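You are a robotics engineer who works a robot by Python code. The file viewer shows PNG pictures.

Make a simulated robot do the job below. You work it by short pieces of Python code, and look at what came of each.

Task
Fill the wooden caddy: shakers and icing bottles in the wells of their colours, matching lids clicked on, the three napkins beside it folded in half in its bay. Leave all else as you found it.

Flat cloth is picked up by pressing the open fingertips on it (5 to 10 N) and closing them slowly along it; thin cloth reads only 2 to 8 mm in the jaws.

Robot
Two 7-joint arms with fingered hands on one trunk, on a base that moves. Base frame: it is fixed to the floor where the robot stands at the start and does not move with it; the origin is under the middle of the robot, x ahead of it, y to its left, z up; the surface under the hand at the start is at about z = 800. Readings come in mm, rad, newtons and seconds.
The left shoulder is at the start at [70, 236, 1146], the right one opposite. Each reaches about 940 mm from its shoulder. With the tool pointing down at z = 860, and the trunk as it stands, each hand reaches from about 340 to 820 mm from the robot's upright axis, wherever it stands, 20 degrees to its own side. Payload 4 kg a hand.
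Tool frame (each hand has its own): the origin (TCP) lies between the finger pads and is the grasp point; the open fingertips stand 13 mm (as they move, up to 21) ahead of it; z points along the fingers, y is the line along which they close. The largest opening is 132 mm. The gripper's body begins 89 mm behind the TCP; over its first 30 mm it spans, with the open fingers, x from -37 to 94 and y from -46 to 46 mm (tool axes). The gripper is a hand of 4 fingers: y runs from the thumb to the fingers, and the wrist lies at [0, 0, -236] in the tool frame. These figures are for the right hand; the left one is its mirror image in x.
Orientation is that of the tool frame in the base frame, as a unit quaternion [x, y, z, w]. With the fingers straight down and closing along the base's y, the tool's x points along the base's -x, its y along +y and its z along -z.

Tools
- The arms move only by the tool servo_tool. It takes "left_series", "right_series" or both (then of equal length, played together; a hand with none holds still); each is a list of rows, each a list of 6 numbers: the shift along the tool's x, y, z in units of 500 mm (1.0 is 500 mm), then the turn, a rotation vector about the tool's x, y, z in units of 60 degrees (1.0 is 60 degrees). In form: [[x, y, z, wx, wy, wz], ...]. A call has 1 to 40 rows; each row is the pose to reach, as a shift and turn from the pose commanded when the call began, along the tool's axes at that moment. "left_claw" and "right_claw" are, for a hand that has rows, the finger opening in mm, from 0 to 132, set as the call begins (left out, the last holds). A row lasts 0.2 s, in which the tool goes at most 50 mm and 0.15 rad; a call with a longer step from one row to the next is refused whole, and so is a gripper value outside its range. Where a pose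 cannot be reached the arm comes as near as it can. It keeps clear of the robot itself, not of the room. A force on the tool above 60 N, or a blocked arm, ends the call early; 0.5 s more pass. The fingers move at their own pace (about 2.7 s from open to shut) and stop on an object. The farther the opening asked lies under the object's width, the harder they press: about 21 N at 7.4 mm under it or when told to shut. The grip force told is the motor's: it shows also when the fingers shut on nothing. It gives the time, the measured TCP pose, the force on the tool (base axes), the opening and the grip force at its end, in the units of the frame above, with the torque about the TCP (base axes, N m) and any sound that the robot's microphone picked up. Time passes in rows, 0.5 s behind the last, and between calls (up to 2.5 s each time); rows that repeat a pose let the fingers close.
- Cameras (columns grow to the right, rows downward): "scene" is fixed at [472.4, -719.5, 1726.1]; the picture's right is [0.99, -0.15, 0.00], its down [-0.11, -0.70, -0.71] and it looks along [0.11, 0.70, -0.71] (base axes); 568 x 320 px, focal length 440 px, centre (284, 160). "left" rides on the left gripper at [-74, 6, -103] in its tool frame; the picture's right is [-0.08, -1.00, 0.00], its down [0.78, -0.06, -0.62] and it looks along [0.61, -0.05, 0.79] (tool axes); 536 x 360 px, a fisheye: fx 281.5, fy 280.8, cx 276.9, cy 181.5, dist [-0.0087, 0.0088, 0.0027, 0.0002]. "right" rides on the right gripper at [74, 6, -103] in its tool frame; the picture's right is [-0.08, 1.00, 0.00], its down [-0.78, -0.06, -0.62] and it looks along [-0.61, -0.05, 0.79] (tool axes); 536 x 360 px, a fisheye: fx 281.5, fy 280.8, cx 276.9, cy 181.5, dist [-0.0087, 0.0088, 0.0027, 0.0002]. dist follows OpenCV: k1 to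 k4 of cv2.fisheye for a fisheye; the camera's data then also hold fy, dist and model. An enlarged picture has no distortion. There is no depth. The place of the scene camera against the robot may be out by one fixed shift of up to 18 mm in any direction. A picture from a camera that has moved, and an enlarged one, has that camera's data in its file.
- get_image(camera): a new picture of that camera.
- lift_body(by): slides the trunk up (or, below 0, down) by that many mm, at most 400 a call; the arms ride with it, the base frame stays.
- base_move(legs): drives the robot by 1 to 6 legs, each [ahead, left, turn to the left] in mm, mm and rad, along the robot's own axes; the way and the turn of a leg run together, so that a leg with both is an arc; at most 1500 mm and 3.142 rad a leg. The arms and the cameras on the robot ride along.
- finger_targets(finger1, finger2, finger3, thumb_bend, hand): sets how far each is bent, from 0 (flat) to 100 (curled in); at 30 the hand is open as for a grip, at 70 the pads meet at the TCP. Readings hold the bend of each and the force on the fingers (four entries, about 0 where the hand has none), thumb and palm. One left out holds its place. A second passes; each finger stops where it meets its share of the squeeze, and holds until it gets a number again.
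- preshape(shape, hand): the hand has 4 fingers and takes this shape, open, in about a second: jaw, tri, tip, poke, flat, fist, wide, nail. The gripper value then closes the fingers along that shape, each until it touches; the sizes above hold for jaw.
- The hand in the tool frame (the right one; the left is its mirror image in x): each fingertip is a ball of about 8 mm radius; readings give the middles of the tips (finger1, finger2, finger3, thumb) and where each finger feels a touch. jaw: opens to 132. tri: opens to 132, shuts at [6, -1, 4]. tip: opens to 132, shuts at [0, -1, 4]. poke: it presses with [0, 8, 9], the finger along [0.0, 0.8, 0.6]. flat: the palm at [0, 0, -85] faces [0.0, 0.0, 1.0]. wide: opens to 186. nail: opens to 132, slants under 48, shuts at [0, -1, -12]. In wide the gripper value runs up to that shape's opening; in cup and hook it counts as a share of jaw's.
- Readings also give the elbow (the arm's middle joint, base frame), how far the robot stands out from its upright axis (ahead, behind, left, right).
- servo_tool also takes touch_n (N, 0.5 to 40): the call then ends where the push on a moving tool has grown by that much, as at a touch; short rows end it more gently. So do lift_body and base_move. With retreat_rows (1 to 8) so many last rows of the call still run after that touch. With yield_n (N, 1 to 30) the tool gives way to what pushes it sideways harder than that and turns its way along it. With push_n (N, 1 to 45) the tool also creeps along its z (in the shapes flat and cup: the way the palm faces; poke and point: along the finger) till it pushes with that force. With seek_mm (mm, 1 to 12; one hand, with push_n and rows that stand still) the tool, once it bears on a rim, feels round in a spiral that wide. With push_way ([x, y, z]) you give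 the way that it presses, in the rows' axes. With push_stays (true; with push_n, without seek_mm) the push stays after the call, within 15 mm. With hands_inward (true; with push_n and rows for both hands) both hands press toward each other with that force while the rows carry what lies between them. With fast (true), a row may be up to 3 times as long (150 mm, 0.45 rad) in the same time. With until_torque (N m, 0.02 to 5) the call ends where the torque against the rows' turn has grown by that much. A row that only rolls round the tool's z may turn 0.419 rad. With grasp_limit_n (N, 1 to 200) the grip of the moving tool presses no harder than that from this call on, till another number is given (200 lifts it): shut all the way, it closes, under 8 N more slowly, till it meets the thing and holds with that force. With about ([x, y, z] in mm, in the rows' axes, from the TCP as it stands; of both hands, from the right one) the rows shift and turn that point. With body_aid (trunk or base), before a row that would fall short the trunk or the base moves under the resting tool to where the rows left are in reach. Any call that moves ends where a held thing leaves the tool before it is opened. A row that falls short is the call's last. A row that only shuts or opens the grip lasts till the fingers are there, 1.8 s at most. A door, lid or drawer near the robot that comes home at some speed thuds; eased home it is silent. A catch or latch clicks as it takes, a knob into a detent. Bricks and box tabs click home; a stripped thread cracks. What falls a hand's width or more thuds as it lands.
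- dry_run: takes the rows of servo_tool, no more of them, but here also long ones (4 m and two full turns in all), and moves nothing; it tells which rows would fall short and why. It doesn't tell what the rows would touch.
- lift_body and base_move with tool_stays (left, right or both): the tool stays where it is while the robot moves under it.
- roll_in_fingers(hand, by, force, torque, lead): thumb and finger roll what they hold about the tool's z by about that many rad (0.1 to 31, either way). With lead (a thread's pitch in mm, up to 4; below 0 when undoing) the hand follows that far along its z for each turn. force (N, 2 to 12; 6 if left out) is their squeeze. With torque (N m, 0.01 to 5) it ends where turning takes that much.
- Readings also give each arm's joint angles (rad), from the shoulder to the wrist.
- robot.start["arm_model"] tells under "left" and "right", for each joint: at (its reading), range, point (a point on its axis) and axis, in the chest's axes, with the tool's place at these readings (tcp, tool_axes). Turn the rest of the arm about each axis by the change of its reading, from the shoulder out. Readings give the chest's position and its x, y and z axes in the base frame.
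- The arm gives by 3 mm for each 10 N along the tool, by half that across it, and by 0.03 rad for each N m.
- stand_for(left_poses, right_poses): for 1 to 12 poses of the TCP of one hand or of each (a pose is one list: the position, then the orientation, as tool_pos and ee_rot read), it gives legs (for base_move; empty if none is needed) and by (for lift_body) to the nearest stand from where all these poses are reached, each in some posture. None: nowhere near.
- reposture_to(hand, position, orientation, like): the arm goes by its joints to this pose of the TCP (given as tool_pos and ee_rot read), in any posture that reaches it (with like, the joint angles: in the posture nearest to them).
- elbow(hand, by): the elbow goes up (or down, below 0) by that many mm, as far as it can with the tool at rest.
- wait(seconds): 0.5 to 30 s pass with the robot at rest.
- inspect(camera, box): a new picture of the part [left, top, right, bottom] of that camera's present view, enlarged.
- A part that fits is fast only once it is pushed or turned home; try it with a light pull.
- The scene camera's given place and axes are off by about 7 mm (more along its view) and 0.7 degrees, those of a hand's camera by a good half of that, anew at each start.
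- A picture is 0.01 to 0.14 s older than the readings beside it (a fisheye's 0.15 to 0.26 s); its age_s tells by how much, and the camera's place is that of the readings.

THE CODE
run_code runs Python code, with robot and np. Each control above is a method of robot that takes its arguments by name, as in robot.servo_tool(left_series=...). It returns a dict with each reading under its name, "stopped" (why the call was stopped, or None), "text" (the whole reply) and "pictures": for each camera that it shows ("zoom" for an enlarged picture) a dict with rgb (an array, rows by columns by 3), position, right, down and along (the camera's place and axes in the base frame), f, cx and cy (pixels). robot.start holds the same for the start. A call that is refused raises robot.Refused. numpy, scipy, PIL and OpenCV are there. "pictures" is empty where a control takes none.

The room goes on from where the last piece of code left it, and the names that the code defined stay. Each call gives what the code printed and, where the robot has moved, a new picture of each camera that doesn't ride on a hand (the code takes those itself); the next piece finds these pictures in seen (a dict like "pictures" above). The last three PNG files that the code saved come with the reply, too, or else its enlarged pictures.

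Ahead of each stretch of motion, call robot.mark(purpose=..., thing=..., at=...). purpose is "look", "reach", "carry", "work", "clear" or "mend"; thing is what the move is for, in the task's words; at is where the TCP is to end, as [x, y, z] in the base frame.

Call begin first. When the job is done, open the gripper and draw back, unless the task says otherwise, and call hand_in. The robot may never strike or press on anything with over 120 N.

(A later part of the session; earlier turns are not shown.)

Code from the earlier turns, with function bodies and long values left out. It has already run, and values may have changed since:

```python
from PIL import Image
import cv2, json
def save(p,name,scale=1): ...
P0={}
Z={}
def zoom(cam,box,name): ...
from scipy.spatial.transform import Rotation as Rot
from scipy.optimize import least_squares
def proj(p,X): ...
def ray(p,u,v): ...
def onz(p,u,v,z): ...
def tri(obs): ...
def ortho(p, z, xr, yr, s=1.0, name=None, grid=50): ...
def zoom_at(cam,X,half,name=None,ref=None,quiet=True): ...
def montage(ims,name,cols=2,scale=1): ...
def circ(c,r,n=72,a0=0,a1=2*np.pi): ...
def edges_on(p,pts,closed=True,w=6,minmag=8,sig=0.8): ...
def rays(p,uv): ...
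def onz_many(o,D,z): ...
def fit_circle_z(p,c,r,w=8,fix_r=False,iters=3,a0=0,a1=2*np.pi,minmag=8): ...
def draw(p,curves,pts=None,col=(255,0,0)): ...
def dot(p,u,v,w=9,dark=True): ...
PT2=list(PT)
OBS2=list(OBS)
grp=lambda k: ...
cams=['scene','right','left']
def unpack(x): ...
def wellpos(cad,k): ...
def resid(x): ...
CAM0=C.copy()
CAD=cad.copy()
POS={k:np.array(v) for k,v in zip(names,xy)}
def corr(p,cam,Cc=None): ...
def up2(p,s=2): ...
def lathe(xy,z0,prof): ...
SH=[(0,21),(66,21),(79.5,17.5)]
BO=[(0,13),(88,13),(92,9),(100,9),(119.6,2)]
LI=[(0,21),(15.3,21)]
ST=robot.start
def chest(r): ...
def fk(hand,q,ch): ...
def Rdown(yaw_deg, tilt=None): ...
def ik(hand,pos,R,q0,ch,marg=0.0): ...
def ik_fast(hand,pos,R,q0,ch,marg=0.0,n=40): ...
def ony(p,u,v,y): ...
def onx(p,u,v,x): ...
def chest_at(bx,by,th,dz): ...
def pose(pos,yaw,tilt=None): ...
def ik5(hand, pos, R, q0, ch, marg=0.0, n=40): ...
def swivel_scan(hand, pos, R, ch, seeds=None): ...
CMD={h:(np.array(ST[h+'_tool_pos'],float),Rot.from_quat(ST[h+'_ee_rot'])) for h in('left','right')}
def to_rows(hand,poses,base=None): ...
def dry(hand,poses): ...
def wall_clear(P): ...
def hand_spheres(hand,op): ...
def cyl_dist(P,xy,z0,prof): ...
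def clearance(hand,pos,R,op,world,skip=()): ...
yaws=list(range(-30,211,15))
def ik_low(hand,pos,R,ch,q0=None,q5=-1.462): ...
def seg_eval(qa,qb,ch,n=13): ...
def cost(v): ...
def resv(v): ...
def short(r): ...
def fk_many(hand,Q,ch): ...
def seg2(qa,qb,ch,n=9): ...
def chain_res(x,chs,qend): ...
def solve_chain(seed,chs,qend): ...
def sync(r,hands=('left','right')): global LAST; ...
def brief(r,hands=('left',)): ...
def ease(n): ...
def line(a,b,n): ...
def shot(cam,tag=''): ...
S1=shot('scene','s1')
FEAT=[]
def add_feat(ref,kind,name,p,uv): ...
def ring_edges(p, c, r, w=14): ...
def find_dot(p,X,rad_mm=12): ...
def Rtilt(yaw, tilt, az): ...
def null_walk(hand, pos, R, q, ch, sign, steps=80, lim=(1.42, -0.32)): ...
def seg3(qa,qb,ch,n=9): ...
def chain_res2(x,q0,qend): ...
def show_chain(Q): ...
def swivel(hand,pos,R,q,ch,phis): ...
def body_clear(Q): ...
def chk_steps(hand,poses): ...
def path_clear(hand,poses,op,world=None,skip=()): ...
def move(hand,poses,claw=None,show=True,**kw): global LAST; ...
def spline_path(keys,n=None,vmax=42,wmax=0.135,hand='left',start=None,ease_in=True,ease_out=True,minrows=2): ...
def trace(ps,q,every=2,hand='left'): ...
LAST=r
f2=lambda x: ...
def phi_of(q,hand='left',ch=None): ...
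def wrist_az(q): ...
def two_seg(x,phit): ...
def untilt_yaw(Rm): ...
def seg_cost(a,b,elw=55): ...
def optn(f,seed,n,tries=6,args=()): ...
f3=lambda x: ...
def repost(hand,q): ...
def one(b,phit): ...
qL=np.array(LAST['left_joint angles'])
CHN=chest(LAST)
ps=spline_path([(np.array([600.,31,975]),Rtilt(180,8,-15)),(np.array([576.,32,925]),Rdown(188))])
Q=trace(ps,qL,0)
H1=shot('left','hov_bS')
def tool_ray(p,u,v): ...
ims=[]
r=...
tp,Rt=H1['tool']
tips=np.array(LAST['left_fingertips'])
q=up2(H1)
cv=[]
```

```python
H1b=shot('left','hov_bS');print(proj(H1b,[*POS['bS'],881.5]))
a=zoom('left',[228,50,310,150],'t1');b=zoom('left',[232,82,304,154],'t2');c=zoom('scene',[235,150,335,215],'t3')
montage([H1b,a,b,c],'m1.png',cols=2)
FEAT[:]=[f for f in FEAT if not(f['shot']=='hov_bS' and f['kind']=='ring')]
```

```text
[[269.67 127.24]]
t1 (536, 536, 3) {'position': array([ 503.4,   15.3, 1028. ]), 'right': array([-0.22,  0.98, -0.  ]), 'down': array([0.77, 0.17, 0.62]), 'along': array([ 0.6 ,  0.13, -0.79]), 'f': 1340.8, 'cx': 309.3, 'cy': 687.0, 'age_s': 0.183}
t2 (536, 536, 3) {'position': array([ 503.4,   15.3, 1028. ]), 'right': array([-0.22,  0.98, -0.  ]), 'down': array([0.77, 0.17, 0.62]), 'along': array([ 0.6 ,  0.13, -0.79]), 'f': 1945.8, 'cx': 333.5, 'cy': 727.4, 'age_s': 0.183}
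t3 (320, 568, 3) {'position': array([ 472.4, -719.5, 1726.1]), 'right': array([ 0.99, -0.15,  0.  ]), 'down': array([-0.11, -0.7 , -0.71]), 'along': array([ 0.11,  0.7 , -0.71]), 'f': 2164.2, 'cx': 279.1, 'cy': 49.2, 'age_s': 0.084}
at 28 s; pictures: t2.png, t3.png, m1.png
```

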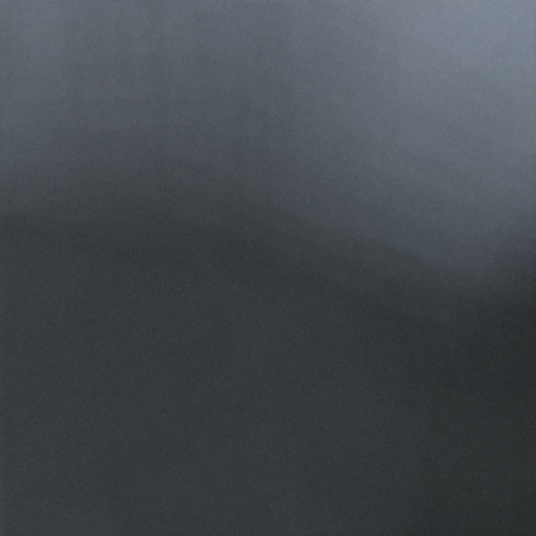

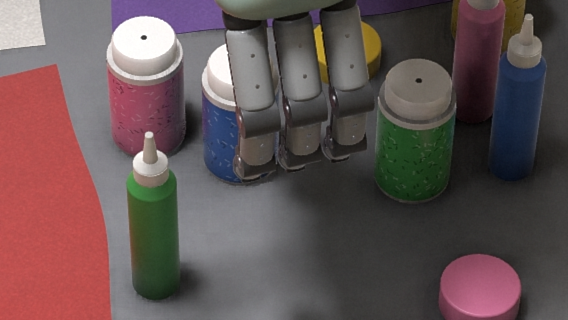

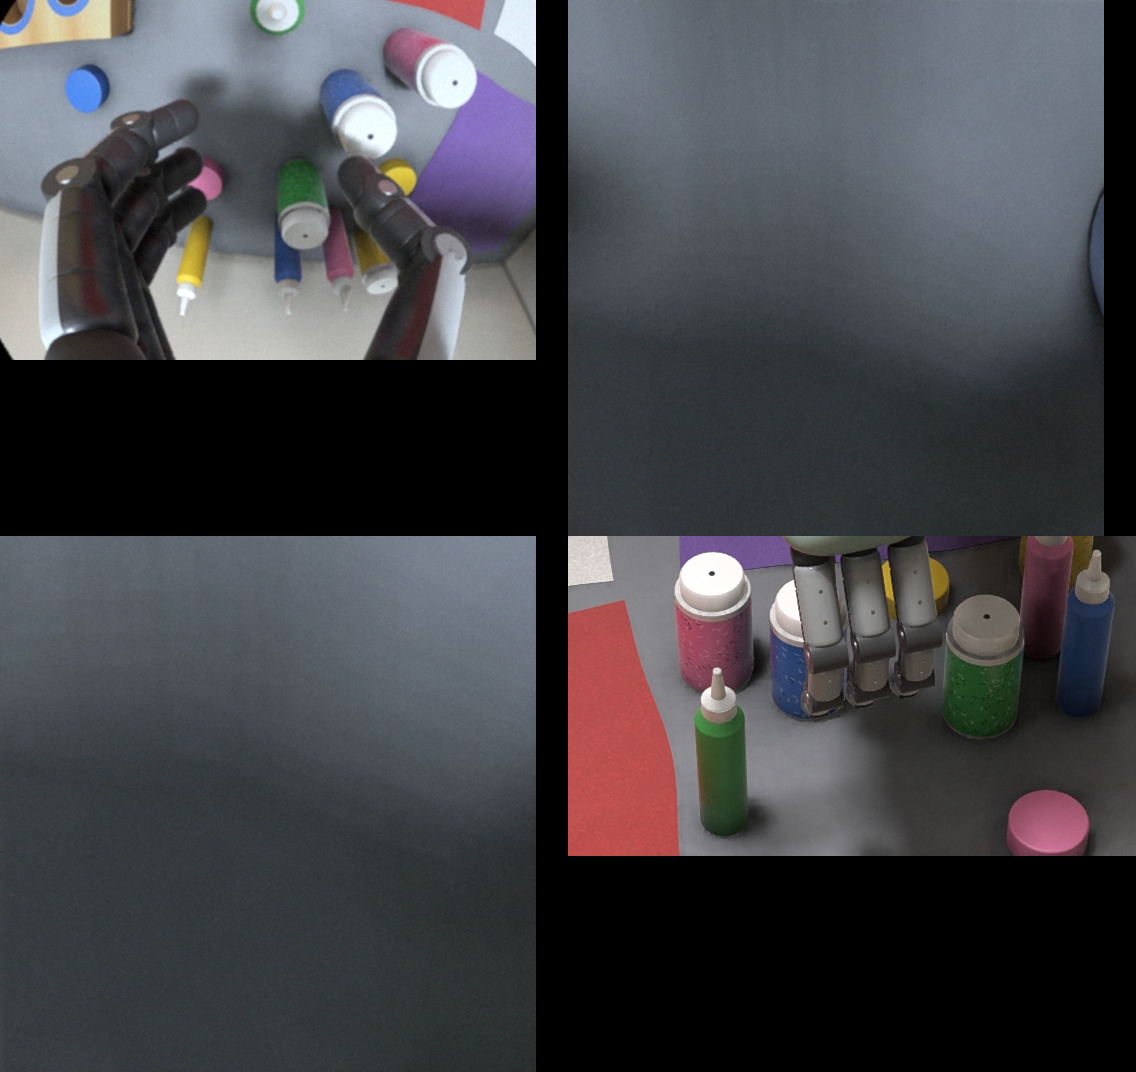

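```python
X=onz(H1b,370,136,881.5);q=zoom_at('left',X,36,None,H1b);b=find_dot(q,X,14);print('bS now',onz(q,*b[0],881.5));add_feat(H1b,'pt','bS2',q,b[0])
S2=shot('scene','s2')
d=np.abs(S2['rgb'].astype(float)-S1['rgb'].astype(float)).mean(2)
tp,Rt=H1b['tool'];ims=[]
def ball_curve(p,c,rr):
    d=c-p['position'];L=np.linalg.norm(d);d/=L;e1=np.cross(d,[0,0,1]);e1/=np.linalg.norm(e1);e2=np.cross(d,e1)
    return np.array([c+rr*L/np.sqrt(L*L-rr*rr)*(np.cos(a)*e1+np.sin(a)*e2) for a in np.linspace(0,2*np.pi,61)])
for i,(t,rr) in enumerate(zip(tips,(8,8,8,9))):
    c=Rt.apply(t)+tp;q=zoom_at('left',c,38,'tip%d'%i,H1b);ims.append(draw(q,[ball_curve(q,c,rr)]))
montage(ims,'m1.png',cols=2)
ims=[]
for k,h in[('gB',922),('bB',922),('pB',922),('yB',922),('bL',817),('yL',817)]:
    q=zoom_at('left',[*POS[k],h],30,'h1'+k,H1b);ims.append(draw(q,lathe(POS[k],802,BO if k[1]=='B' else LI)))
montage(ims,'m2.png',cols=3,scale=.8)
```

```text
bS now [569.3   89.07 881.5 ]
at 28 s; pictures: m1.png, m2.png
```

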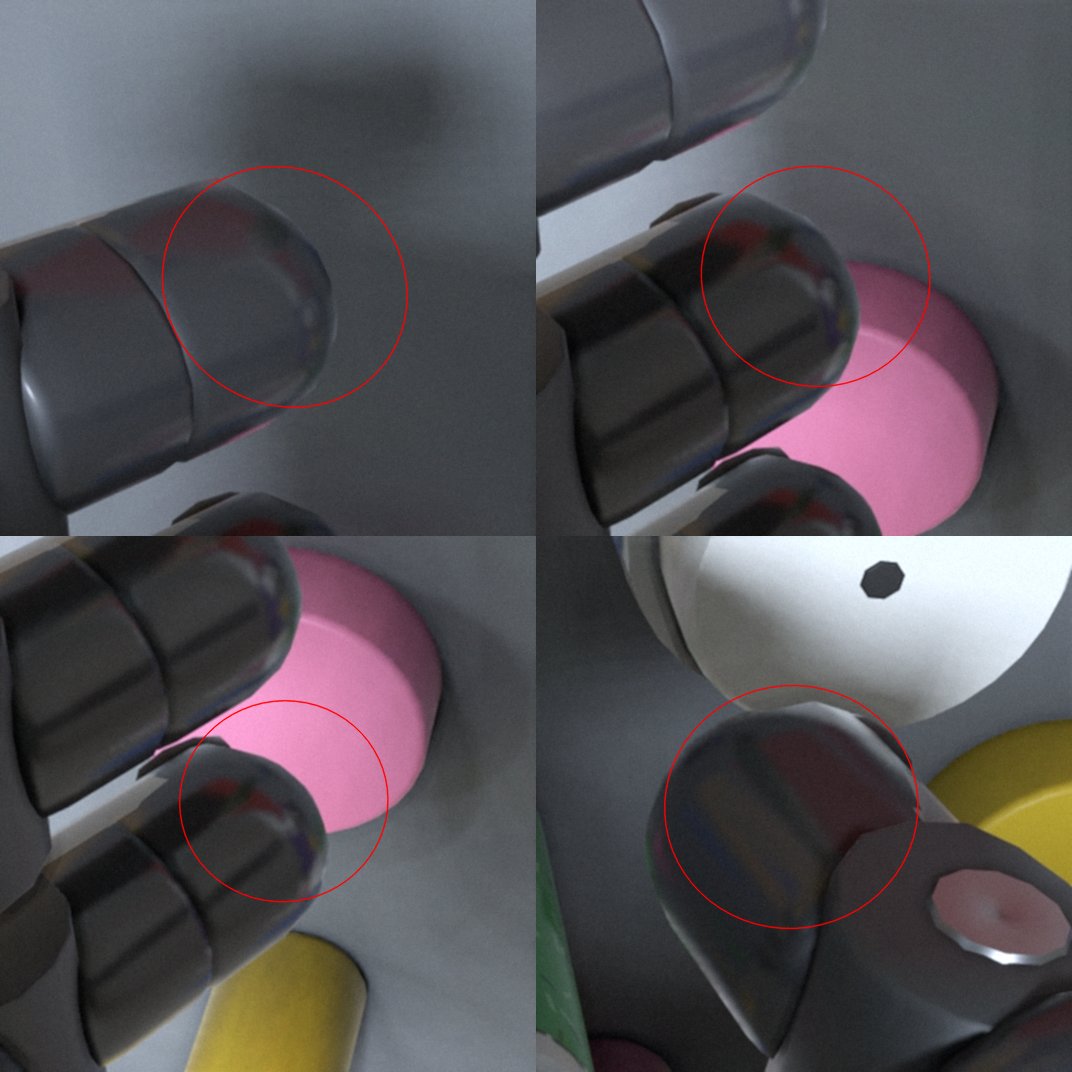

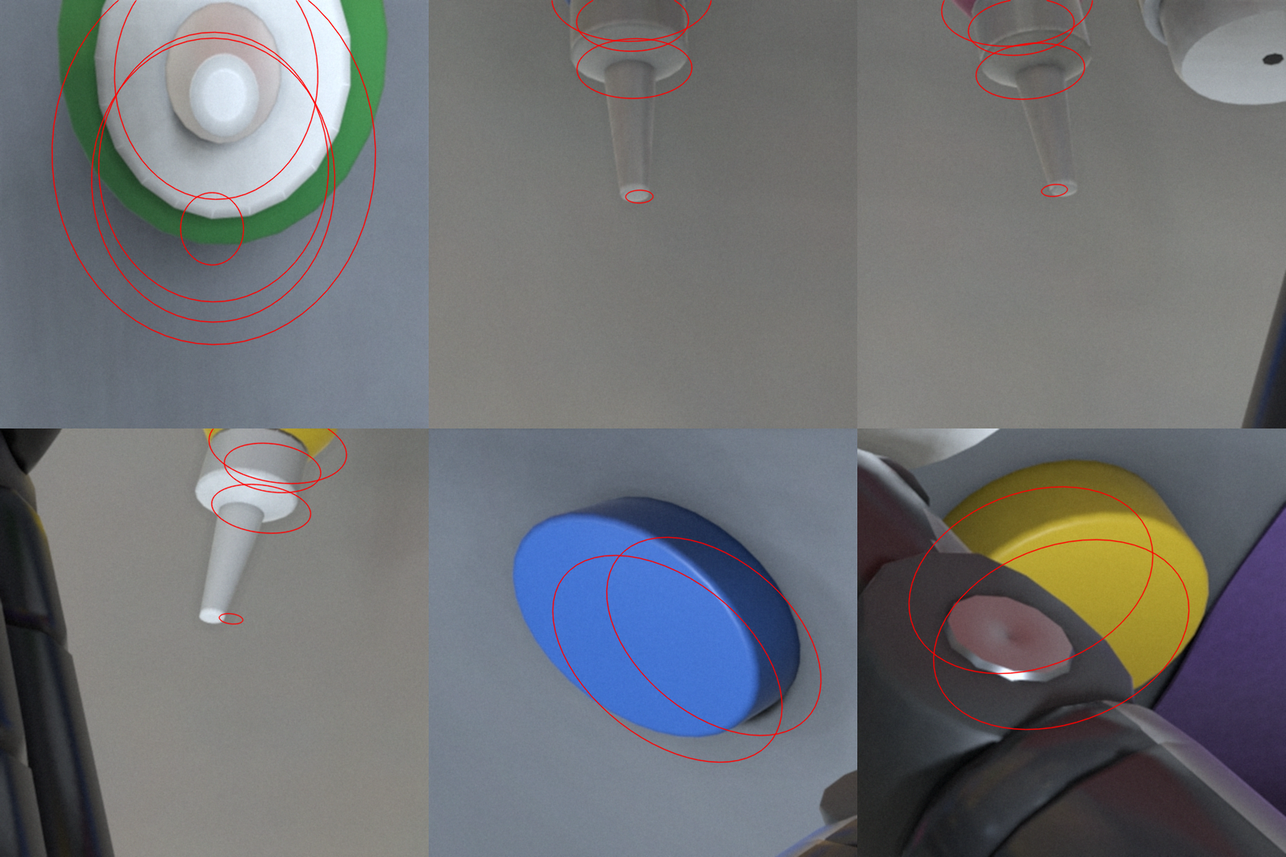

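```python
HUE={'b':(105,122),'g':(50,80),'y':(23,34),'p':(150,176)}
def colour_mask(p,c,smin=70):
    hsv=cv2.cvtColor(cv2.GaussianBlur(np.asarray(p['rgb']).astype(np.uint8),(0,0),1.0),cv2.COLOR_RGB2HSV)
    a,b=HUE[c];s={'b':85,'g':60,'y':110,'p':45}[c]
    return (hsv[...,0]>=a)&(hsv[...,0]<=b)&(hsv[...,1]>s)&(hsv[...,2]>45)
def find_ring(p,k,c0,r,search=10):
    # match an annulus to the colour mask in the plane of the caddy top, then refine on edges
    m=colour_mask(p,k[0]).astype(np.float32);s=2.0;R=r+search+4
    g=np.arange(-R,R,1/s);X,Y=np.meshgrid(c0[0]+g,c0[1]+g,indexing='ij')
    uv=proj(p,np.stack([X.ravel(),Y.ravel(),np.full(X.size,c0[2])],1)).astype(np.float32)
    M=cv2.remap(m,uv[:,0].reshape(X.shape)-.5,uv[:,1].reshape(X.shape)-.5,cv2.INTER_LINEAR)
    gg=np.arange(-r-3,r+3,1/s);rr=np.hypot(*np.meshgrid(gg,gg));Tm=((rr<r)&(rr>r-8)).astype(np.float32)-((rr>=r)&(rr<r+3)).astype(np.float32)
    sc=cv2.matchTemplate(M,Tm,cv2.TM_CCORR);i,j=np.unravel_index(np.argmax(sc),sc.shape)
    c=np.array([c0[0]+g[i]+r+3,c0[1]+g[j]+r+3,c0[2]])
    pxmm=np.linalg.norm(proj(p,c+p['right'])[0]-proj(p,c)[0]);rr_=r
    for it,ww in enumerate((2.0,1.0,.7)):
        pts=circ(c,rr_,120);uvi=proj(p,circ(c,rr_-3,120));H,W=m.shape
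        okc=(uvi[:,0]>0)&(uvi[:,0]<W-1)&(uvi[:,1]>0)&(uvi[:,1]<H-1);okc[okc]=m[uvi[okc,1].astype(int),uvi[okc,0].astype(int)]>0
        e=edges_on(p,pts,w=max(2.5,ww*pxmm),minmag=5)
        if len(e)<15: return None
        Q=onz_many(p['position'],rays(p,e),c[2])[:,:2]
        idx=np.round((np.arctan2(Q[:,1]-c[1],Q[:,0]-c[0])%(2*np.pi))/(2*np.pi)*120).astype(int)%120
        e=e[okc[idx]];Q=Q[okc[idx]]
        if len(e)<15: return None
        f=lambda x: np.concatenate([np.linalg.norm(Q-x[:2],axis=1)-x[2],[(x[2]-r)*.3]])
        s_=least_squares(f,[c[0],c[1],rr_],loss='cauchy',f_scale=.2);c[:2]=s_.x[:2];rr_=s_.x[2]
    ok=np.abs(f(s_.x)[:-1])<.45
    return c,rr_,e[ok],ok.sum()/120
ims=[]
q=robot.inspect(camera='left',box=[0,0,100,50])['pictures']['zoom']
for k in['bW','bw','gw']:
    c,r=wellpos(CAD,k);o=find_ring(q,k,c,r)
    if o: print(k,o[0],round(o[1],2),o[3],c);add_feat(H1b,'ring',k,q,o[2][::3]);ims.append(draw(q,[circ(o[0],o[1])],o[2]))
montage(ims,'m1.png',cols=3,scale=.7)
for k,u,v in[('gB',280,119),('bB',259,242),('pB',255,235),('yB',264,234)]: add_feat(H1b,'pt',k,Z['h1'+k],(u,v))
# add the start observations
FEAT[:]=[f for f in FEAT if f['shot'] not in('L0','R0','S')]
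ref0={'left':dict(tag='L0',cam='left',tool=(np.array(ST['left_tool_pos']),Rot.from_quat(ST['left_ee_rot']))),'right':dict(tag='R0',cam='right',tool=(np.array(ST['right_tool_pos']),Rot.from_quat(ST['right_ee_rot']))),'scene':dict(tag='S',cam='scene')}
for k,cam,p,u,v in PT2: add_feat(ref0[cam],'pt',k,p,(u,v))
for k,cam,p,e in OBS2: add_feat(ref0[cam],'ring',k,p,e[::4])
def bundle(verbose=True):
    shots=sorted(set(f['shot'] for f in FEAT if f['cam']!='scene'));nm=sorted(set(f['name'] for f in FEAT if f['kind']=='pt'))
    zg0=np.array([803.5,881.5,921.6,817.3]);gi=lambda k:0 if k[0] in'RWP' else'xSBL'.index(k[1])
    xy0=[]
    for k in nm:
        f=[f for f in FEAT if f['name']==k and f['kind']=='pt'][0];xy0+=list(onz_many(f['o'],f['D'],zg0[gi(k)])[0,:2])
    x0=np.concatenate([np.zeros(18),zg0,CAD,np.zeros(6*len(shots)),xy0]);ns=len(shots)
    def res(x):
        C=x[:18].reshape(3,6);zs=x[18:22];cad=x[22:30];E=x[30:30+6*ns].reshape(ns,6);xy=x[30+6*ns:].reshape(-1,2);out=[];cache={}
        for f in FEAT:
            if f['shot'] not in cache:
                c=C[cams.index(f['cam'])]
                if f['cam']=='scene': cache[f['shot']]=(c[:3],Rot.from_rotvec(c[3:]).as_matrix())
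                else:
                    e=E[shots.index(f['shot'])];Rt=f['tool'][1]
                    cache[f['shot']]=(Rt.apply(c[:3])+e[:3],(Rot.from_rotvec(e[3:])*Rot.from_rotvec(Rt.apply(c[3:]))).as_matrix())
            dp,R=cache[f['shot']];o=f['o']+dp;D=f['D']@R.T
            if f['kind']=='pt':
                k=f['name'];X=np.array([*xy[nm.index(k)],zs[gi(k)]]);out.append(np.cross(X-o,D[0])/(1.0 if gi(k) in(0,3) else .35))
            else:
                c,r=wellpos(cad,f['name']);Q=onz_many(o,D,c[2]);out.append((np.linalg.norm(Q[:,:2]-c[:2],axis=1)-r)/(1.5 if f['shot']=='L0' else .4))
        out+=[C[0,:3]/8,C[0,3:]/.008,C[1,:3]/3,C[1,3:]/.005,C[2,:3]/3,C[2,3:]/.005,(E[:,:3]/2).ravel(),(E[:,3:]/.003).ravel()]
        return np.concatenate(out)
    s=least_squares(res,x0,loss='soft_l1',x_scale='jac');x=s.x
    C=x[:18].reshape(3,6);E=x[30:30+6*ns].reshape(ns,6)
    sd=np.sqrt(np.diag(np.linalg.inv(s.jac.T@s.jac)))
    if verbose:
        print('cams',C[:,:3],np.degrees(C[:,3:]),'sd left',sd[12:15],np.degrees(sd[15:18]));print('z',x[18:22],'cad',x[22:30],np.degrees(x[25]))
        for k,e in zip(shots,E):print(k,e[:3],np.degrees(e[3:]))
        print('rms',np.sqrt(np.mean(res(x)**2)))
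    return C,x[18:22],x[22:30],dict(zip(shots,E)),dict(zip(nm,x[30+6*ns:].reshape(-1,2)))
C,zs,cad,E,xy=bundle();print({k:v.round(1).tolist() for k,v in xy.items()})
```

```text
bW [ 509.03 -203.22  843.19] 32.03 0.775 [ 516.92 -198.72  843.19]
bw [ 505.08 -135.67  843.19] 23.81 1.0 [ 512.78 -132.38  843.19]
gw [ 431.45 -139.83  843.19] 23.93 0.325 [ 440.39 -136.9   843.19]
cams [[-2.82  0.75 -6.1 ]
 [ 1.22  2.62 -6.05]
 [ 3.26 -1.41  2.68]] [[-0.06 -0.49  0.64]
 [ 0.24  0.14  0.01]
 [ 0.25 -0.27  0.09]] sd left [1.68 1.53 4.03] [0.13 0.14 0.21]
z [804.74 882.45 922.54 818.48] cad [ 298.1  -209.91  844.22    0.06   72.19   66.11   31.25   23.27] 3.633495376230817
L0 [-0.81  0.54 -1.07] [-0.05 -0.06 -0.06]
R0 [-0.53  0.98  1.48] [-0.07  0.05 -0.  ]
hov_bS [1.51 0.07 0.38] [-0.06 -0.18  0.39]
turned [ 0.22 -2.34 -0.32] [-0.3  -0.07 -0.22]
rms 0.33844242510558625
{'Pu1': [508.3, 205.6], 'R1': [492.9, -56.4], 'R2': [472.7, 192.9], 'R3': [240.6, -73.7], 'Wh1': [467.2, 209.3], 'Wh2': [211.3, 459.1], 'bB': [722.4, 77.8], 'bL': [604.8, -136.9], 'bS': [574.5, 28.5], 'bS2': [571.7, 90.1], 'gB': [514.9, 19.3], 'gL': [754.0, -128.8], 'gS': [665.6, 76.7], 'pB': [709.7, 124.2], 'pL': [684.4, -17.4], 'pS': [521.5, 129.1], 'yB': [755.4, -13.9], 'yL': [643.2, 173.4], 'yS': [731.3, 184.7]}
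at 28 s; pictures: m1.png
```

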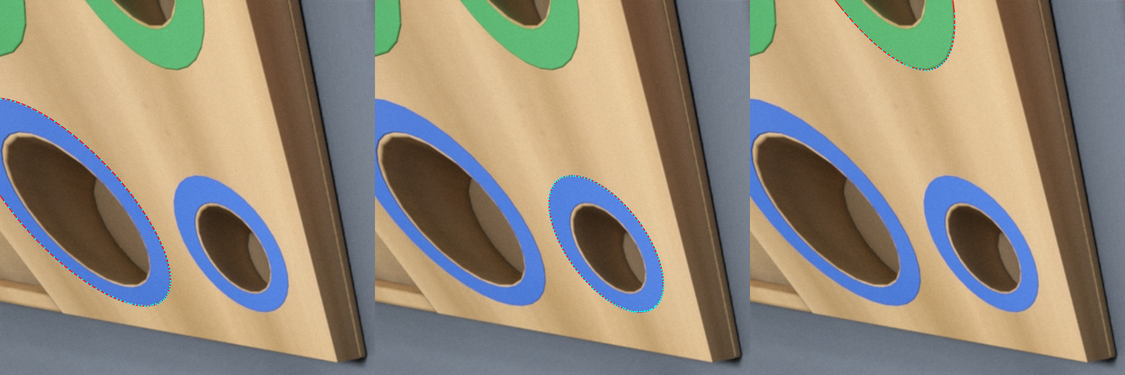

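```python
MOUNT={'left':C[2].copy(),'right':C[1].copy()};CAM0[0]=C[0];CAD=cad.copy();ZT=803.0
def hc(p,ref):
    """apply the mount correction to a (zoomed) hand picture taken at ref's pose"""
    tp,Rt=ref['tool'];m=MOUNT[ref['cam']];R=Rot.from_rotvec(Rt.apply(m[3:]));q=dict(p)
    q['position']=p['position']+Rt.apply(m[:3])
    for k in('right','down','along'):q[k]=R.apply(p[k])
    q['tool']=ref['tool'];q['cam']=ref['cam'];return q
Hc=hc(H1,H1)
for n,u,v,x in[('f dist',260/2,238/2,-33),('f mid',133/2,348/2,-34),('t dist',775/2,373/2,-11),('t mid',895/2,488/2,-12)]:
    o,d=tool_ray(Hc,u,v);print(n,o+d*(x-o[0])/d[0])
def hand_spheres(hand,op):
    S=[];sx=-1 if hand=='left' else 1
    def chain(P,r):
        for a,b,ra,rb in zip(P[:-1],P[1:],r[:-1],r[1:]):
            for t in np.linspace(0,1,6): S.append([*(np.array(a)*(1-t)+np.array(b)*t),ra*(1-t)+rb*t])
    yt=op/2+8
    for x in(-23,0,23):
        chain([(x,yt,5),(x,50+(yt-38)*.55,-20),(x,56,-53),(x,34,-92)],[8.2,9.5,11.5,12])
    yt=op/2+9
    chain([(0,-yt,4),(0,-(44+(yt-39)*.75),-20),(0,-58,-50),(0,-34,-90)],[9.2,11,12.5,13])
    for z in(-125,-150,-180,-236): S.append([0,0,z,45])
    for z in(-125,-142): S.append([-sx*43,0,z,18])
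    S.append([sx*78,6,-116,20]);S.append([sx*55,6,-120,12])
    return np.array(S)
for k,v in xy.items():
    if k in POS: POS[k]=v.copy()
POS['bS']=xy['bS2'].copy()
WORLD={k:(POS[k].copy(),ZT) for k in['pS','bS','gS','yS','gB','bB','pB','yB','pL','gL','bL','yL']}
def wall_clear(P):
    P=np.atleast_2d(P)
    far=(782+(523-P[:,1])*0.0544)-P[:,0]
    left=(485+(P[:,0]-179)*0.063)-P[:,1]
    return np.minimum(far,left)
Hc=hc(H1b,H1b)
print('wall foot',[onz(Hc,u/2,v/2,ZT).round() for u,v in[(40,422),(455,511),(1005,525)]],[wall_clear(onz(Hc,u/2,v/2,ZT)).round() for u,v in[(40,422),(455,511),(1005,525)]])
def table(order,w,hh={'S':59,'B':80,'L':15},opp={'S':56,'B':40,'L':58},opd={'S':52,'B':35,'L':52}):
    print('    ',' '.join('%4d'%y for y in yaws));w=dict(w)
    for k in order:
        h=hh[k[1]]
        print(k,'p',' '.join('%4d'%min(clearance('left',np.array([*w[k][0],ZT+h+dz]),Rdown(y),opp[k[1]],w,(k,))[0] for dz in(0,20,40,60)) for y in yaws))
        c=wellpos(CAD,k[0]+('w' if k[1]=='B' else 'W'))[0][:2];z0=ZT+12 if k[1]!='L' else ZT+79
        w[k]=(c,z0);sk=(k,k[0]+'S') if k[1]=='L' else (k,)
        print(k,'d',' '.join('%4d'%min(clearance('left',np.array([*c,z0+h+dz]),Rdown(y),opd[k[1]],w,sk)[0] for dz in(0,20,40,60)) for y in yaws))
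table(['bS','gS','yS','pS','gB','bB','pB','yB','bL','gL','yL','pL'],WORLD)
```

```text
f dist [-33.    49.91 -22.51]
f mid [-34.    53.83 -54.88]
t dist [-11.   -42.29 -22.35]
t mid [-12.   -55.01 -52.17]
wall foot [array([ 822., -333.,  803.]), array([811.,  19., 803.]), array([778., 528., 803.])] [array([7.]), array([-1.]), array([-5.])]
      -30  -15    0   15   30   45   60   75   90  105  120  135  150  165  180  195  210
bS p   14    7   -2   -9   -9   -9   -9   -9   -9   -2    8   17   16   11   16    8    0
bS d   60   60   63   69   76   85   82   75   69   65   63   64   67   72   79   87   80
gS p   -6  -10   -1   11   21   17    5   -6  -12   -7    0   -9   -3    7   20   18    7
gS d    7   17   27   38   33   23   13    5    0    2    9   18   28   38   32   22   12
yS p  -19  -27  -29  -26  -17   -5    7    1   -1    0   -3  -10   -5   -7  -10   -8    4
yS d    7   17   27   38   33   23   13    5    0    2    9   18   28   38   32   22   12
pS p   42   34   31   37   48   61   74   72   70   60   46   35   30   32   35   30   32
pS d    7   17   27   38   33   23   13    5    0    2    9   18   28   38   32   22   12
gB p  128  134  132  133  133  132  129  127  128  131  135  135  130  128  127  125  122
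gB d   17   12    9   10   14   20   26   32   23   15    9    3    1    4    7    7    2
bB p   -8  -12  -14  -11   -7   -9   -8   -1    7   14   19   20   11    3   -4  -11   -4
bB d   17   12    9   10   14   11    4    1    5    5    1    3    1    4    7    7    2
pB p    5   -2   -4   -1    7   19   32   26   23   24   29   38   39   35   33   33   36
pB d   17   12    9   10   14   20   26   32   23   15    9    3    1    4    7    7    2
yB p  -32  -40  -42  -39  -31  -18   -5  -11  -14  -13   -8    0    1   -3   -5   -4   -1
yB d   15   12    9   10   14   11    4    1    2    5    1    3    1    4    7    7    2
bL p   28   32   30   34   31   18   10   13   15   10   13   17   12   -4   -3   14   21
bL d   -2   -4    0    1   -5    1    2    4    8    7    3    4   11    7   -2    1   13
gL p  -25  -32  -34  -31  -23  -10    2   -4   -7   -5    0    7    9    4    2    3    6
gL d   -2   -4    0    1   -5    1    2    4    4    5    3    4   11    7   -2    1   11
yL p   69   61   59   62   70   83   96   90   87   88   93  102  103   98   96   97  100
yL d   -2   -4    0    1   -5    1    2    4    4    5    3    4   11    7   -2    1   11
pL p   38   30   28   31   40   52   65   59   56   57   62   71   72   68   66   66   69
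pL d   -2   -4    0    1   -5    1   10    8    4    5   11   19   17    7   -2    1   11
at 28 s; pictures: none, as the robot has not moved
```

```python
b=find_dot(zoom_at('left',[*POS['bS'],882.5],36,'cur',H1b),[*POS['bS'],882.5],14)
g=onz(hc(Z['cur'],H1b),*b[0],882.5-0.4);print(g)
GP=np.array([g[0],g[1],ZT+59])
ps=spline_path([(np.array([g[0],g[1]-4,912]),Rdown(183)),(np.array([g[0],g[1],890]),Rdown(182)),(GP,Rdown(182))],vmax=30);print(len(ps),path_clear('left',ps,60,skip=('bS',)),path_clear('left',ps,60),[p.round().tolist() for p,R in ps])
robot.mark(purpose='reach',thing='blue shaker',at=[float(v) for v in GP])
r=move('left',ps)
G=shot('left','g_bS');q=zoom_at('left',[g[0],g[1],872],90,'cur',G);qc=hc(q,G);b=find_dot(qc,[g[0],g[1],882.5],14)
print('dot',onz(qc,*b[0],882.5) if b else None)
montage([G,draw(qc,lathe(g,ZT,SH))],'m1.png',scale=1.2)
```

```text
[570.19  89.66 882.1 ]
5 (np.float64(15.739417315302248), 'gB') (np.float64(8.133646396132988), 'bS') [[574.0, 46.0, 925.0], [571.0, 75.0, 919.0], [570.0, 89.0, 897.0], [570.0, 90.0, 874.0], [570.0, 90.0, 862.0]]
t=29.8 stop=stopped in row 5 (left hand): the force on the tool passed its limit at 60 N (the readings are from after the stop); the commanded pose is now the measured one
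 left pos=[575.2  89.8 886. ] yaw=-178.0 zax=[0.007, 0.074, -0.997] F=[-2.2 -1.9  7.1] M=[ 0.56 -0.55 -0.1 ] op=61.4 grip=0.0 q=[ 2.05  1.11 -2.25  2.14 -1.32  0.03  1.53]
  left_touch: [None, None, None, [-0.3, -41.4, 11.7]]
  left joints allow a turn about the tool's z of: [4.538, -1.396]
  stops so far: 1, the hardest at 60 N
  stopped in row 5 (left hand): the force on the tool passed its limit at 60 N (the readings are from after the stop); the commanded pose is now the measured one
dot None
at 30 s; hardest force stop 60 N; pictures: scene, m1.png
```

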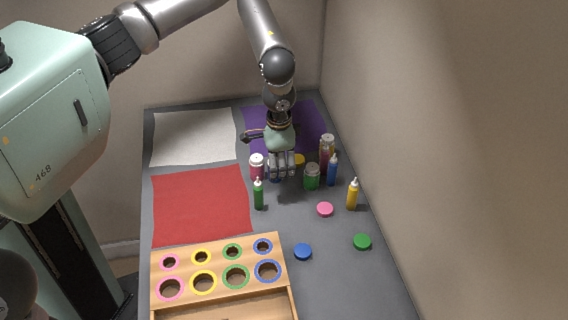

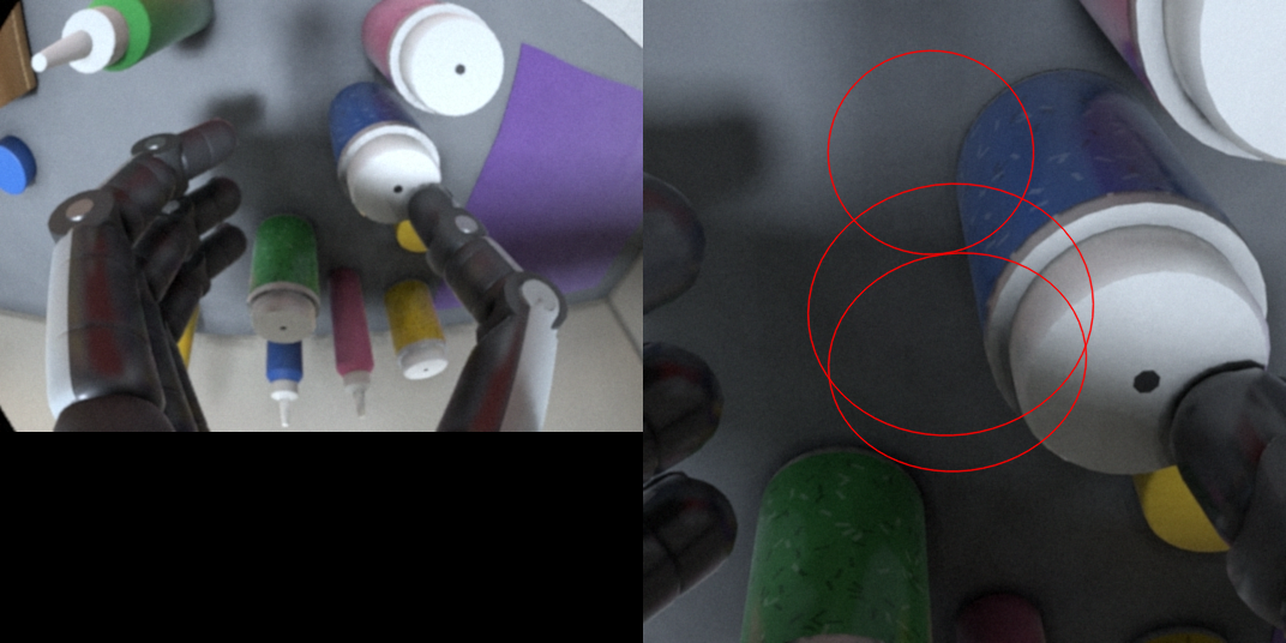

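```python
G=shot('left','g_bS_b');Gc=hc(G,G);X=onz(Gc,398/1.2,189/1.2,882.5);q=hc(zoom_at('left',X,60,None,G),G);b=find_dot(q,X,10);g=onz(q,*b[0],882.5);print('bS',g)
X=onz(Gc,460/1.2,69/1.2,882.5);q2=hc(zoom_at('left',X,60,None,G),G);b2=find_dot(q2,X,10);print('pS',onz(q2,*b2[0],882.5),POS['pS'])
s=corr(zoom_at('scene',[560,110,850],32,None,S2),'scene')
montage([draw(q,lathe(g,ZT,SH)),draw(s,lathe(g,ZT,SH)+lathe(POS['pS'],ZT,SH))],'m1.png')
w=dict(WORLD);w['bS']=(g[:2],ZT)
table(['bS'],w)
```

```text
bS [570.18 116.15 882.5 ]
pS [521.25 127.71 882.5 ] [521.52 129.15]
      -30  -15    0   15   30   45   60   75   90  105  120  135  150  165  180  195  210
bS p   23   15    4   -6   -9   -9   -9   -9   -9   -9   -9   -6    4   15   23   14    4
bS d   60   60   63   69   76   85   82   75   69   65   63   64   67   72   79   87   80
at 30 s; pictures: m1.png
```

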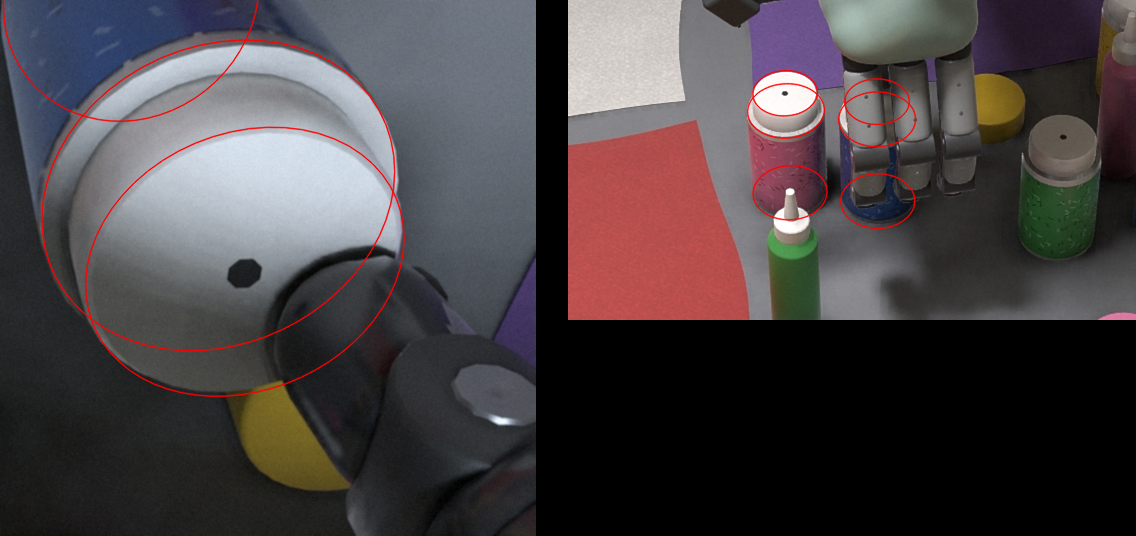

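```python
p0=CMD['left'][0]
ps=spline_path([(p0+[0,2,18],Rdown(181,[2,0,0])),(np.array([570.2,116.3,912]),Rdown(180))],vmax=25);print([p.round().tolist() for p,R in ps])
robot.mark(purpose='mend',thing='blue shaker',at=[570,116,912])
r=move('left',ps)
def loc_shaker(ref,k,xy,z,half=50,rad=16,feat=None):
    X=np.array([xy[0],xy[1],z]);q=zoom_at(ref['cam'],X,half,None,ref);qc=hc(q,ref);b=find_dot(qc,X,rad)
    if b is None: return None,qc
    if feat: add_feat(ref,'pt',feat,q,b[0])
    return onz(qc,*b[0],z),qc
H2=shot('left','hov_bS2');g,q=loc_shaker(H2,'bS',[570,116],882.5);print(g)
montage([H2,q],'m1.png')
```

```text
[[575.0, 95.0, 907.0], [570.0, 116.0, 912.0]]
t=30.8 stop=None
 left pos=[569.7 116.2 911.9] yaw=179.9 zax=[-0.002, -0.014, -1.0] F=[-3.1 -2.7  1.8] M=[ 0.39 -0.52  0.01] op=61.1 grip=0.0 q=[ 2.15  1.31 -2.23  2.2  -1.4   0.06  1.38]
  left joints allow a turn about the tool's z of: [4.363, -1.571]
  stops so far: 1, the hardest at 60 N
[570.47 116.54 882.5 ]
at 31 s; pictures: scene, m1.png
```

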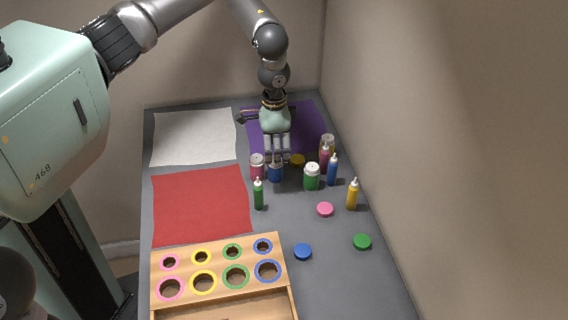

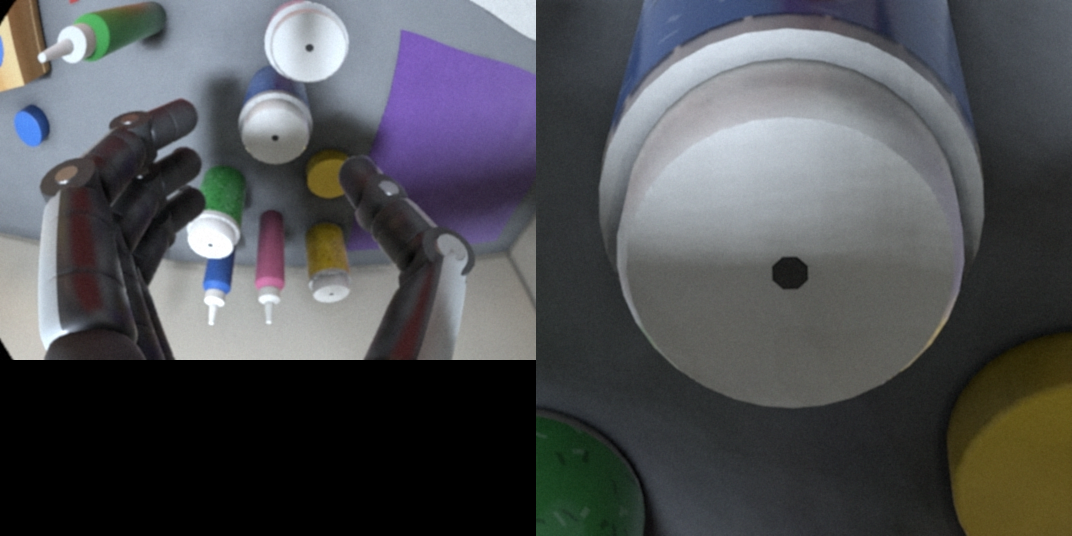

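```python
H2=shot('left','hov_bS2');g,q=loc_shaker(H2,'bS',[570,116],882.5,feat='bS3');print(g)
for k in('pS','gS','yS'):
    gg,qq=loc_shaker(H2,k,POS[k],882.5,half=40,feat=k);print(k,gg,POS[k])
import inspect as _i
_bundle_old=bundle
def bundle(verbose=True,priors=()):
    shots=sorted(set(f['shot'] for f in FEAT if f['cam']!='scene'));nm=sorted(set(f['name'] for f in FEAT if f['kind']=='pt'))
    zg0=np.array([801.,879,919,815]);gi=lambda k:0 if k[0] in'RWP' else'xSBL'.index(k[1])
    xy0=[]
    for k in nm:
        f=[f for f in FEAT if f['name']==k and f['kind']=='pt'][0];xy0+=list(onz_many(f['o'],f['D'],zg0[gi(k)])[0,:2])
    x0=np.concatenate([np.zeros(18),zg0,CAD,np.zeros(6*len(shots)),xy0]);ns=len(shots)
    def res(x):
        C=x[:18].reshape(3,6);zs=x[18:22];cad=x[22:30];E=x[30:30+6*ns].reshape(ns,6);xy=x[30+6*ns:].reshape(-1,2);out=[];cache={}
        for f in FEAT:
            if f['shot'] not in cache:
                c=C[cams.index(f['cam'])]
                if f['cam']=='scene': cache[f['shot']]=(c[:3],Rot.from_rotvec(c[3:]).as_matrix())
                else:
                    e=E[shots.index(f['shot'])];Rt=f['tool'][1]
                    cache[f['shot']]=(Rt.apply(c[:3])+e[:3],(Rot.from_rotvec(e[3:])*Rot.from_rotvec(Rt.apply(c[3:]))).as_matrix())
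            dp,R=cache[f['shot']];o=f['o']+dp;D=f['D']@R.T
            if f['kind']=='pt':
                k=f['name'];X=np.array([*xy[nm.index(k)],zs[gi(k)]]);out.append(np.cross(X-o,D[0])/(1.0 if gi(k) in(0,3) else .35))
            else:
                c,r=wellpos(cad,f['name']);Q=onz_many(o,D,c[2]);out.append((np.linalg.norm(Q[:,:2]-c[:2],axis=1)-r)/(1.5 if f['shot']=='L0' else .4))
        out+=[C[0,:3]/8,C[0,3:]/.008,C[1,:3]/3.5,C[1,3:]/.005,C[2,:3]/3.5,C[2,3:]/.005,(E[:,:3]/2).ravel(),(E[:,3:]/.003).ravel()]
        out.append(np.array([(zs[1]-E[shots.index('hov_bS2'),2]-878.5)/1.0,(C[2,1]+2.4)/.8]))
        return np.concatenate(out)
    s=least_squares(res,x0,loss='soft_l1',x_scale='jac');x=s.x
    C=x[:18].reshape(3,6);E=x[30:30+6*ns].reshape(ns,6)
    sd=np.sqrt(np.diag(np.linalg.inv(s.jac.T@s.jac)))
    if verbose:
        print('cams',C[:,:3],np.degrees(C[:,3:]),'sd left',sd[12:15],np.degrees(sd[15:18]));print('z',x[18:22],'cad',x[22:30],np.degrees(x[25]))
        for k,e in zip(shots,E):print(k,e[:3],np.degrees(e[3:]))
    return C,x[18:22],x[22:30],dict(zip(shots,E)),dict(zip(nm,x[30+6*ns:].reshape(-1,2)))
C,zs,cad,E,xy=bundle();print({k:v.round(1).tolist() for k,v in xy.items()})
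```

```text
[570.47 116.54 882.5 ]
pS [521.46 128.63 882.5 ] [521.52 129.15]
gS [663.09  74.75 882.5 ] [665.56  76.65]
yS [728.51 180.44 882.5 ] [731.3  184.66]
cams [[-4.19  1.42 -8.92]
 [ 1.64  3.11 -3.96]
 [ 3.12 -2.17  5.1 ]] [[-0.06 -0.48  0.54]
 [ 0.23  0.15  0.09]
 [ 0.27 -0.24  0.01]] sd left [1.25 0.72 1.49] [0.13 0.14 0.22]
z [802.2  879.86 919.94 815.89] cad [ 297.53 -209.23  841.68    0.06   72.16   66.08   31.23   23.26] 3.5299061907061753
L0 [-0.64  1.22 -1.38] [-0.04 -0.08 -0.23]
R0 [-0.51  0.82  0.94] [-0.07  0.05 -0.03]
hov_bS [ 1.56 -0.44  0.19] [-0.08 -0.15  0.2 ]
hov_bS2 [-0.13 -0.15  1.24] [ 0.03 -0.06  0.43]
turned [ 0.24 -1.73 -0.61] [-0.3  -0.09 -0.41]
{'Pu1': [508.4, 205.7], 'R1': [492.6, -56.2], 'R2': [472.8, 193.1], 'R3': [240.3, -73.0], 'Wh1': [467.3, 209.6], 'Wh2': [212.0, 459.7], 'bB': [722.2, 77.6], 'bL': [604.2, -136.8], 'bS': [574.3, 28.6], 'bS2': [571.6, 90.2], 'bS3': [571.2, 117.9], 'gB': [514.7, 19.5], 'gL': [753.4, -128.9], 'gS': [665.4, 76.5], 'pB': [709.5, 124.0], 'pL': [684.0, -17.4], 'pS': [521.5, 129.4], 'yB': [755.0, -14.1], 'yL': [643.2, 173.4], 'yS': [731.3, 184.3]}
at 31 s; pictures: 173_zoom.png, 174_zoom.png, 175_zoom.png
```

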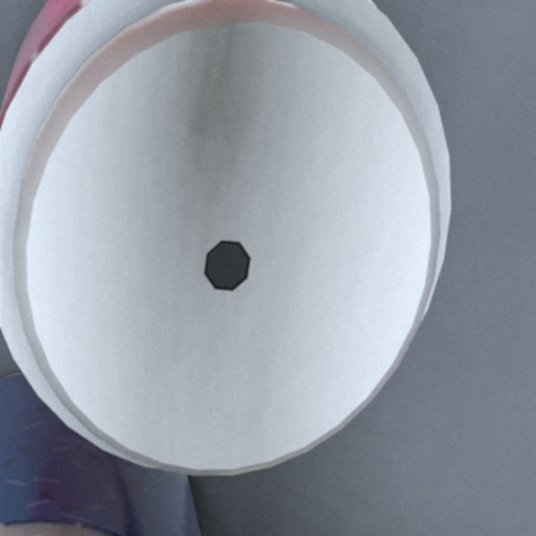

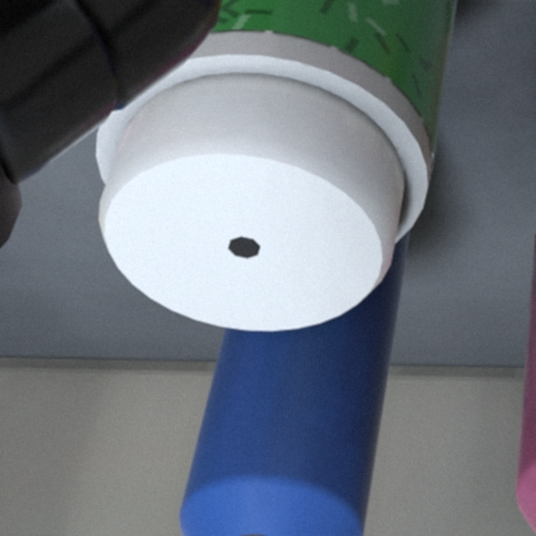

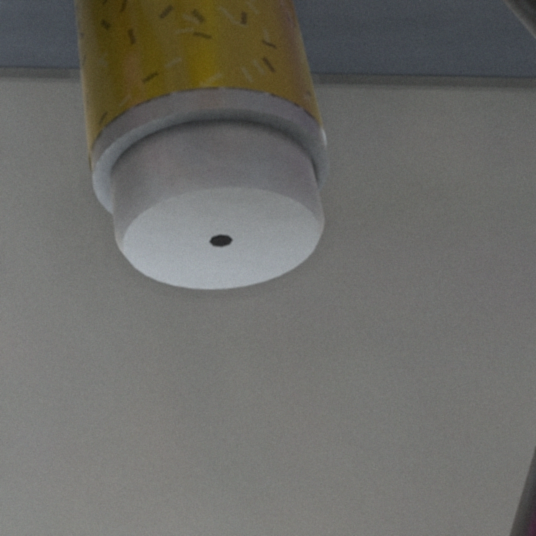

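```python
MOUNT={'left':C[2].copy(),'right':C[1].copy()};CAM0[0]=C[0];CAD=cad.copy();ZT=800.3;ZS=879.3
for k,v in xy.items():
    if k in POS: POS[k]=v.copy()
POS['bS']=xy['bS3'].copy()
WORLD={k:(POS[k].copy(),ZT) for k in['pS','bS','gS','yS','gB','bB','pB','yB','pL','gL','bL','yL']}
def meas(hand='left'): return np.array(LAST[hand+'_tool_pos'],float),Rot.from_quat(LAST[hand+'_ee_rot'])
def blend(hand='left',a=.7):
    p,R=meas(hand);pc,Rc=CMD[hand];CMD[hand]=(pc+a*(p-pc),Rc*Rot.from_rotvec((Rc.inv()*R).as_rotvec()*a))
def still(hand='left',n=1): return [CMD[hand]]*n
def fingers(r,hand='left'): print(' tips',r[hand+'_fingertips'],'ff',r[hand+'_finger forces'])
g,q=loc_shaker(H2,'bS',[570,116],878.6);print(g)
blend('left',1.)
GP=np.array([g[0],g[1],ZT+59])
ps=spline_path([(np.array([g[0],g[1],895]),Rdown(180)),(GP,Rdown(180))],vmax=18);print([p.round().tolist() for p,R in ps])
robot.mark(purpose='reach',thing='blue shaker',at=[float(v) for v in GP])
r=move('left',ps)
G=shot('left','g_bS');g2,q=loc_shaker(G,'bS',g,878.6,half=70);print(g2)
if r['stopped'] is None and g2 is not None and np.linalg.norm(g2[:2]-meas()[0][:2])<4:
    r=move('left',still(),claw=0,grasp_limit_n=14);fingers(r)
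    G=shot('left','g_bS_c');g3,q=loc_shaker(G,'bS',g,878.6,half=70);print(g3)
montage([G,q],'m1.png')
```

```text
[571.2  117.43 878.6 ]
[[571.0, 117.0, 905.0], [571.0, 117.0, 891.0], [571.0, 117.0, 876.0], [571.0, 117.0, 865.0], [571.0, 117.0, 859.0]]
t=32.5 stop=None
 left pos=[571.1 117.8 859.6] yaw=-179.7 zax=[-0.004, 0.004, -1.0] F=[-3.7 -2.7  2.4] M=[ 0.4  -0.64 -0.01] op=61.4 grip=0.0 q=[ 2.05  1.26 -2.32  2.15 -1.25 -0.04  1.37]
  left joints allow a turn about the tool's z of: [4.363, -1.571]
  stops so far: 1, the hardest at 60 N
[571.18 117.16 878.6 ]
t=34.2 stop=None
 left pos=[571.2 117.5 859.7] yaw=-179.7 zax=[-0.004, 0.002, -1.0] F=[-3.6 -3.3  2.5] M=[ 0.41 -0.62 -0.01] op=32.3 grip=0.1 q=[ 2.05  1.26 -2.32  2.15 -1.25 -0.04  1.37]
  left_mean force: [-3.64, -2.82, 2.35]
  left_touch: [None, [1.0, 21.6, 6.5], None, [-1.4, -20.8, 4.2]]
  right_mean force: [-0.2, 0.05, 0.24]
  left joints allow a turn about the tool's z of: [4.363, -1.571]
  stops so far: 1, the hardest at 60 N
 tips [[-23.2, 17.8, 5.2], [0.0, 28.1, 6.5], [23.0, 17.2, 5.1], [0.6, -29.5, 4.0]] ff [0.4, 0.5, 0.0, 0.1, 0.3, 0.0]
[571.53 116.85 878.6 ]
at 34 s; pictures: scene, m1.png
```

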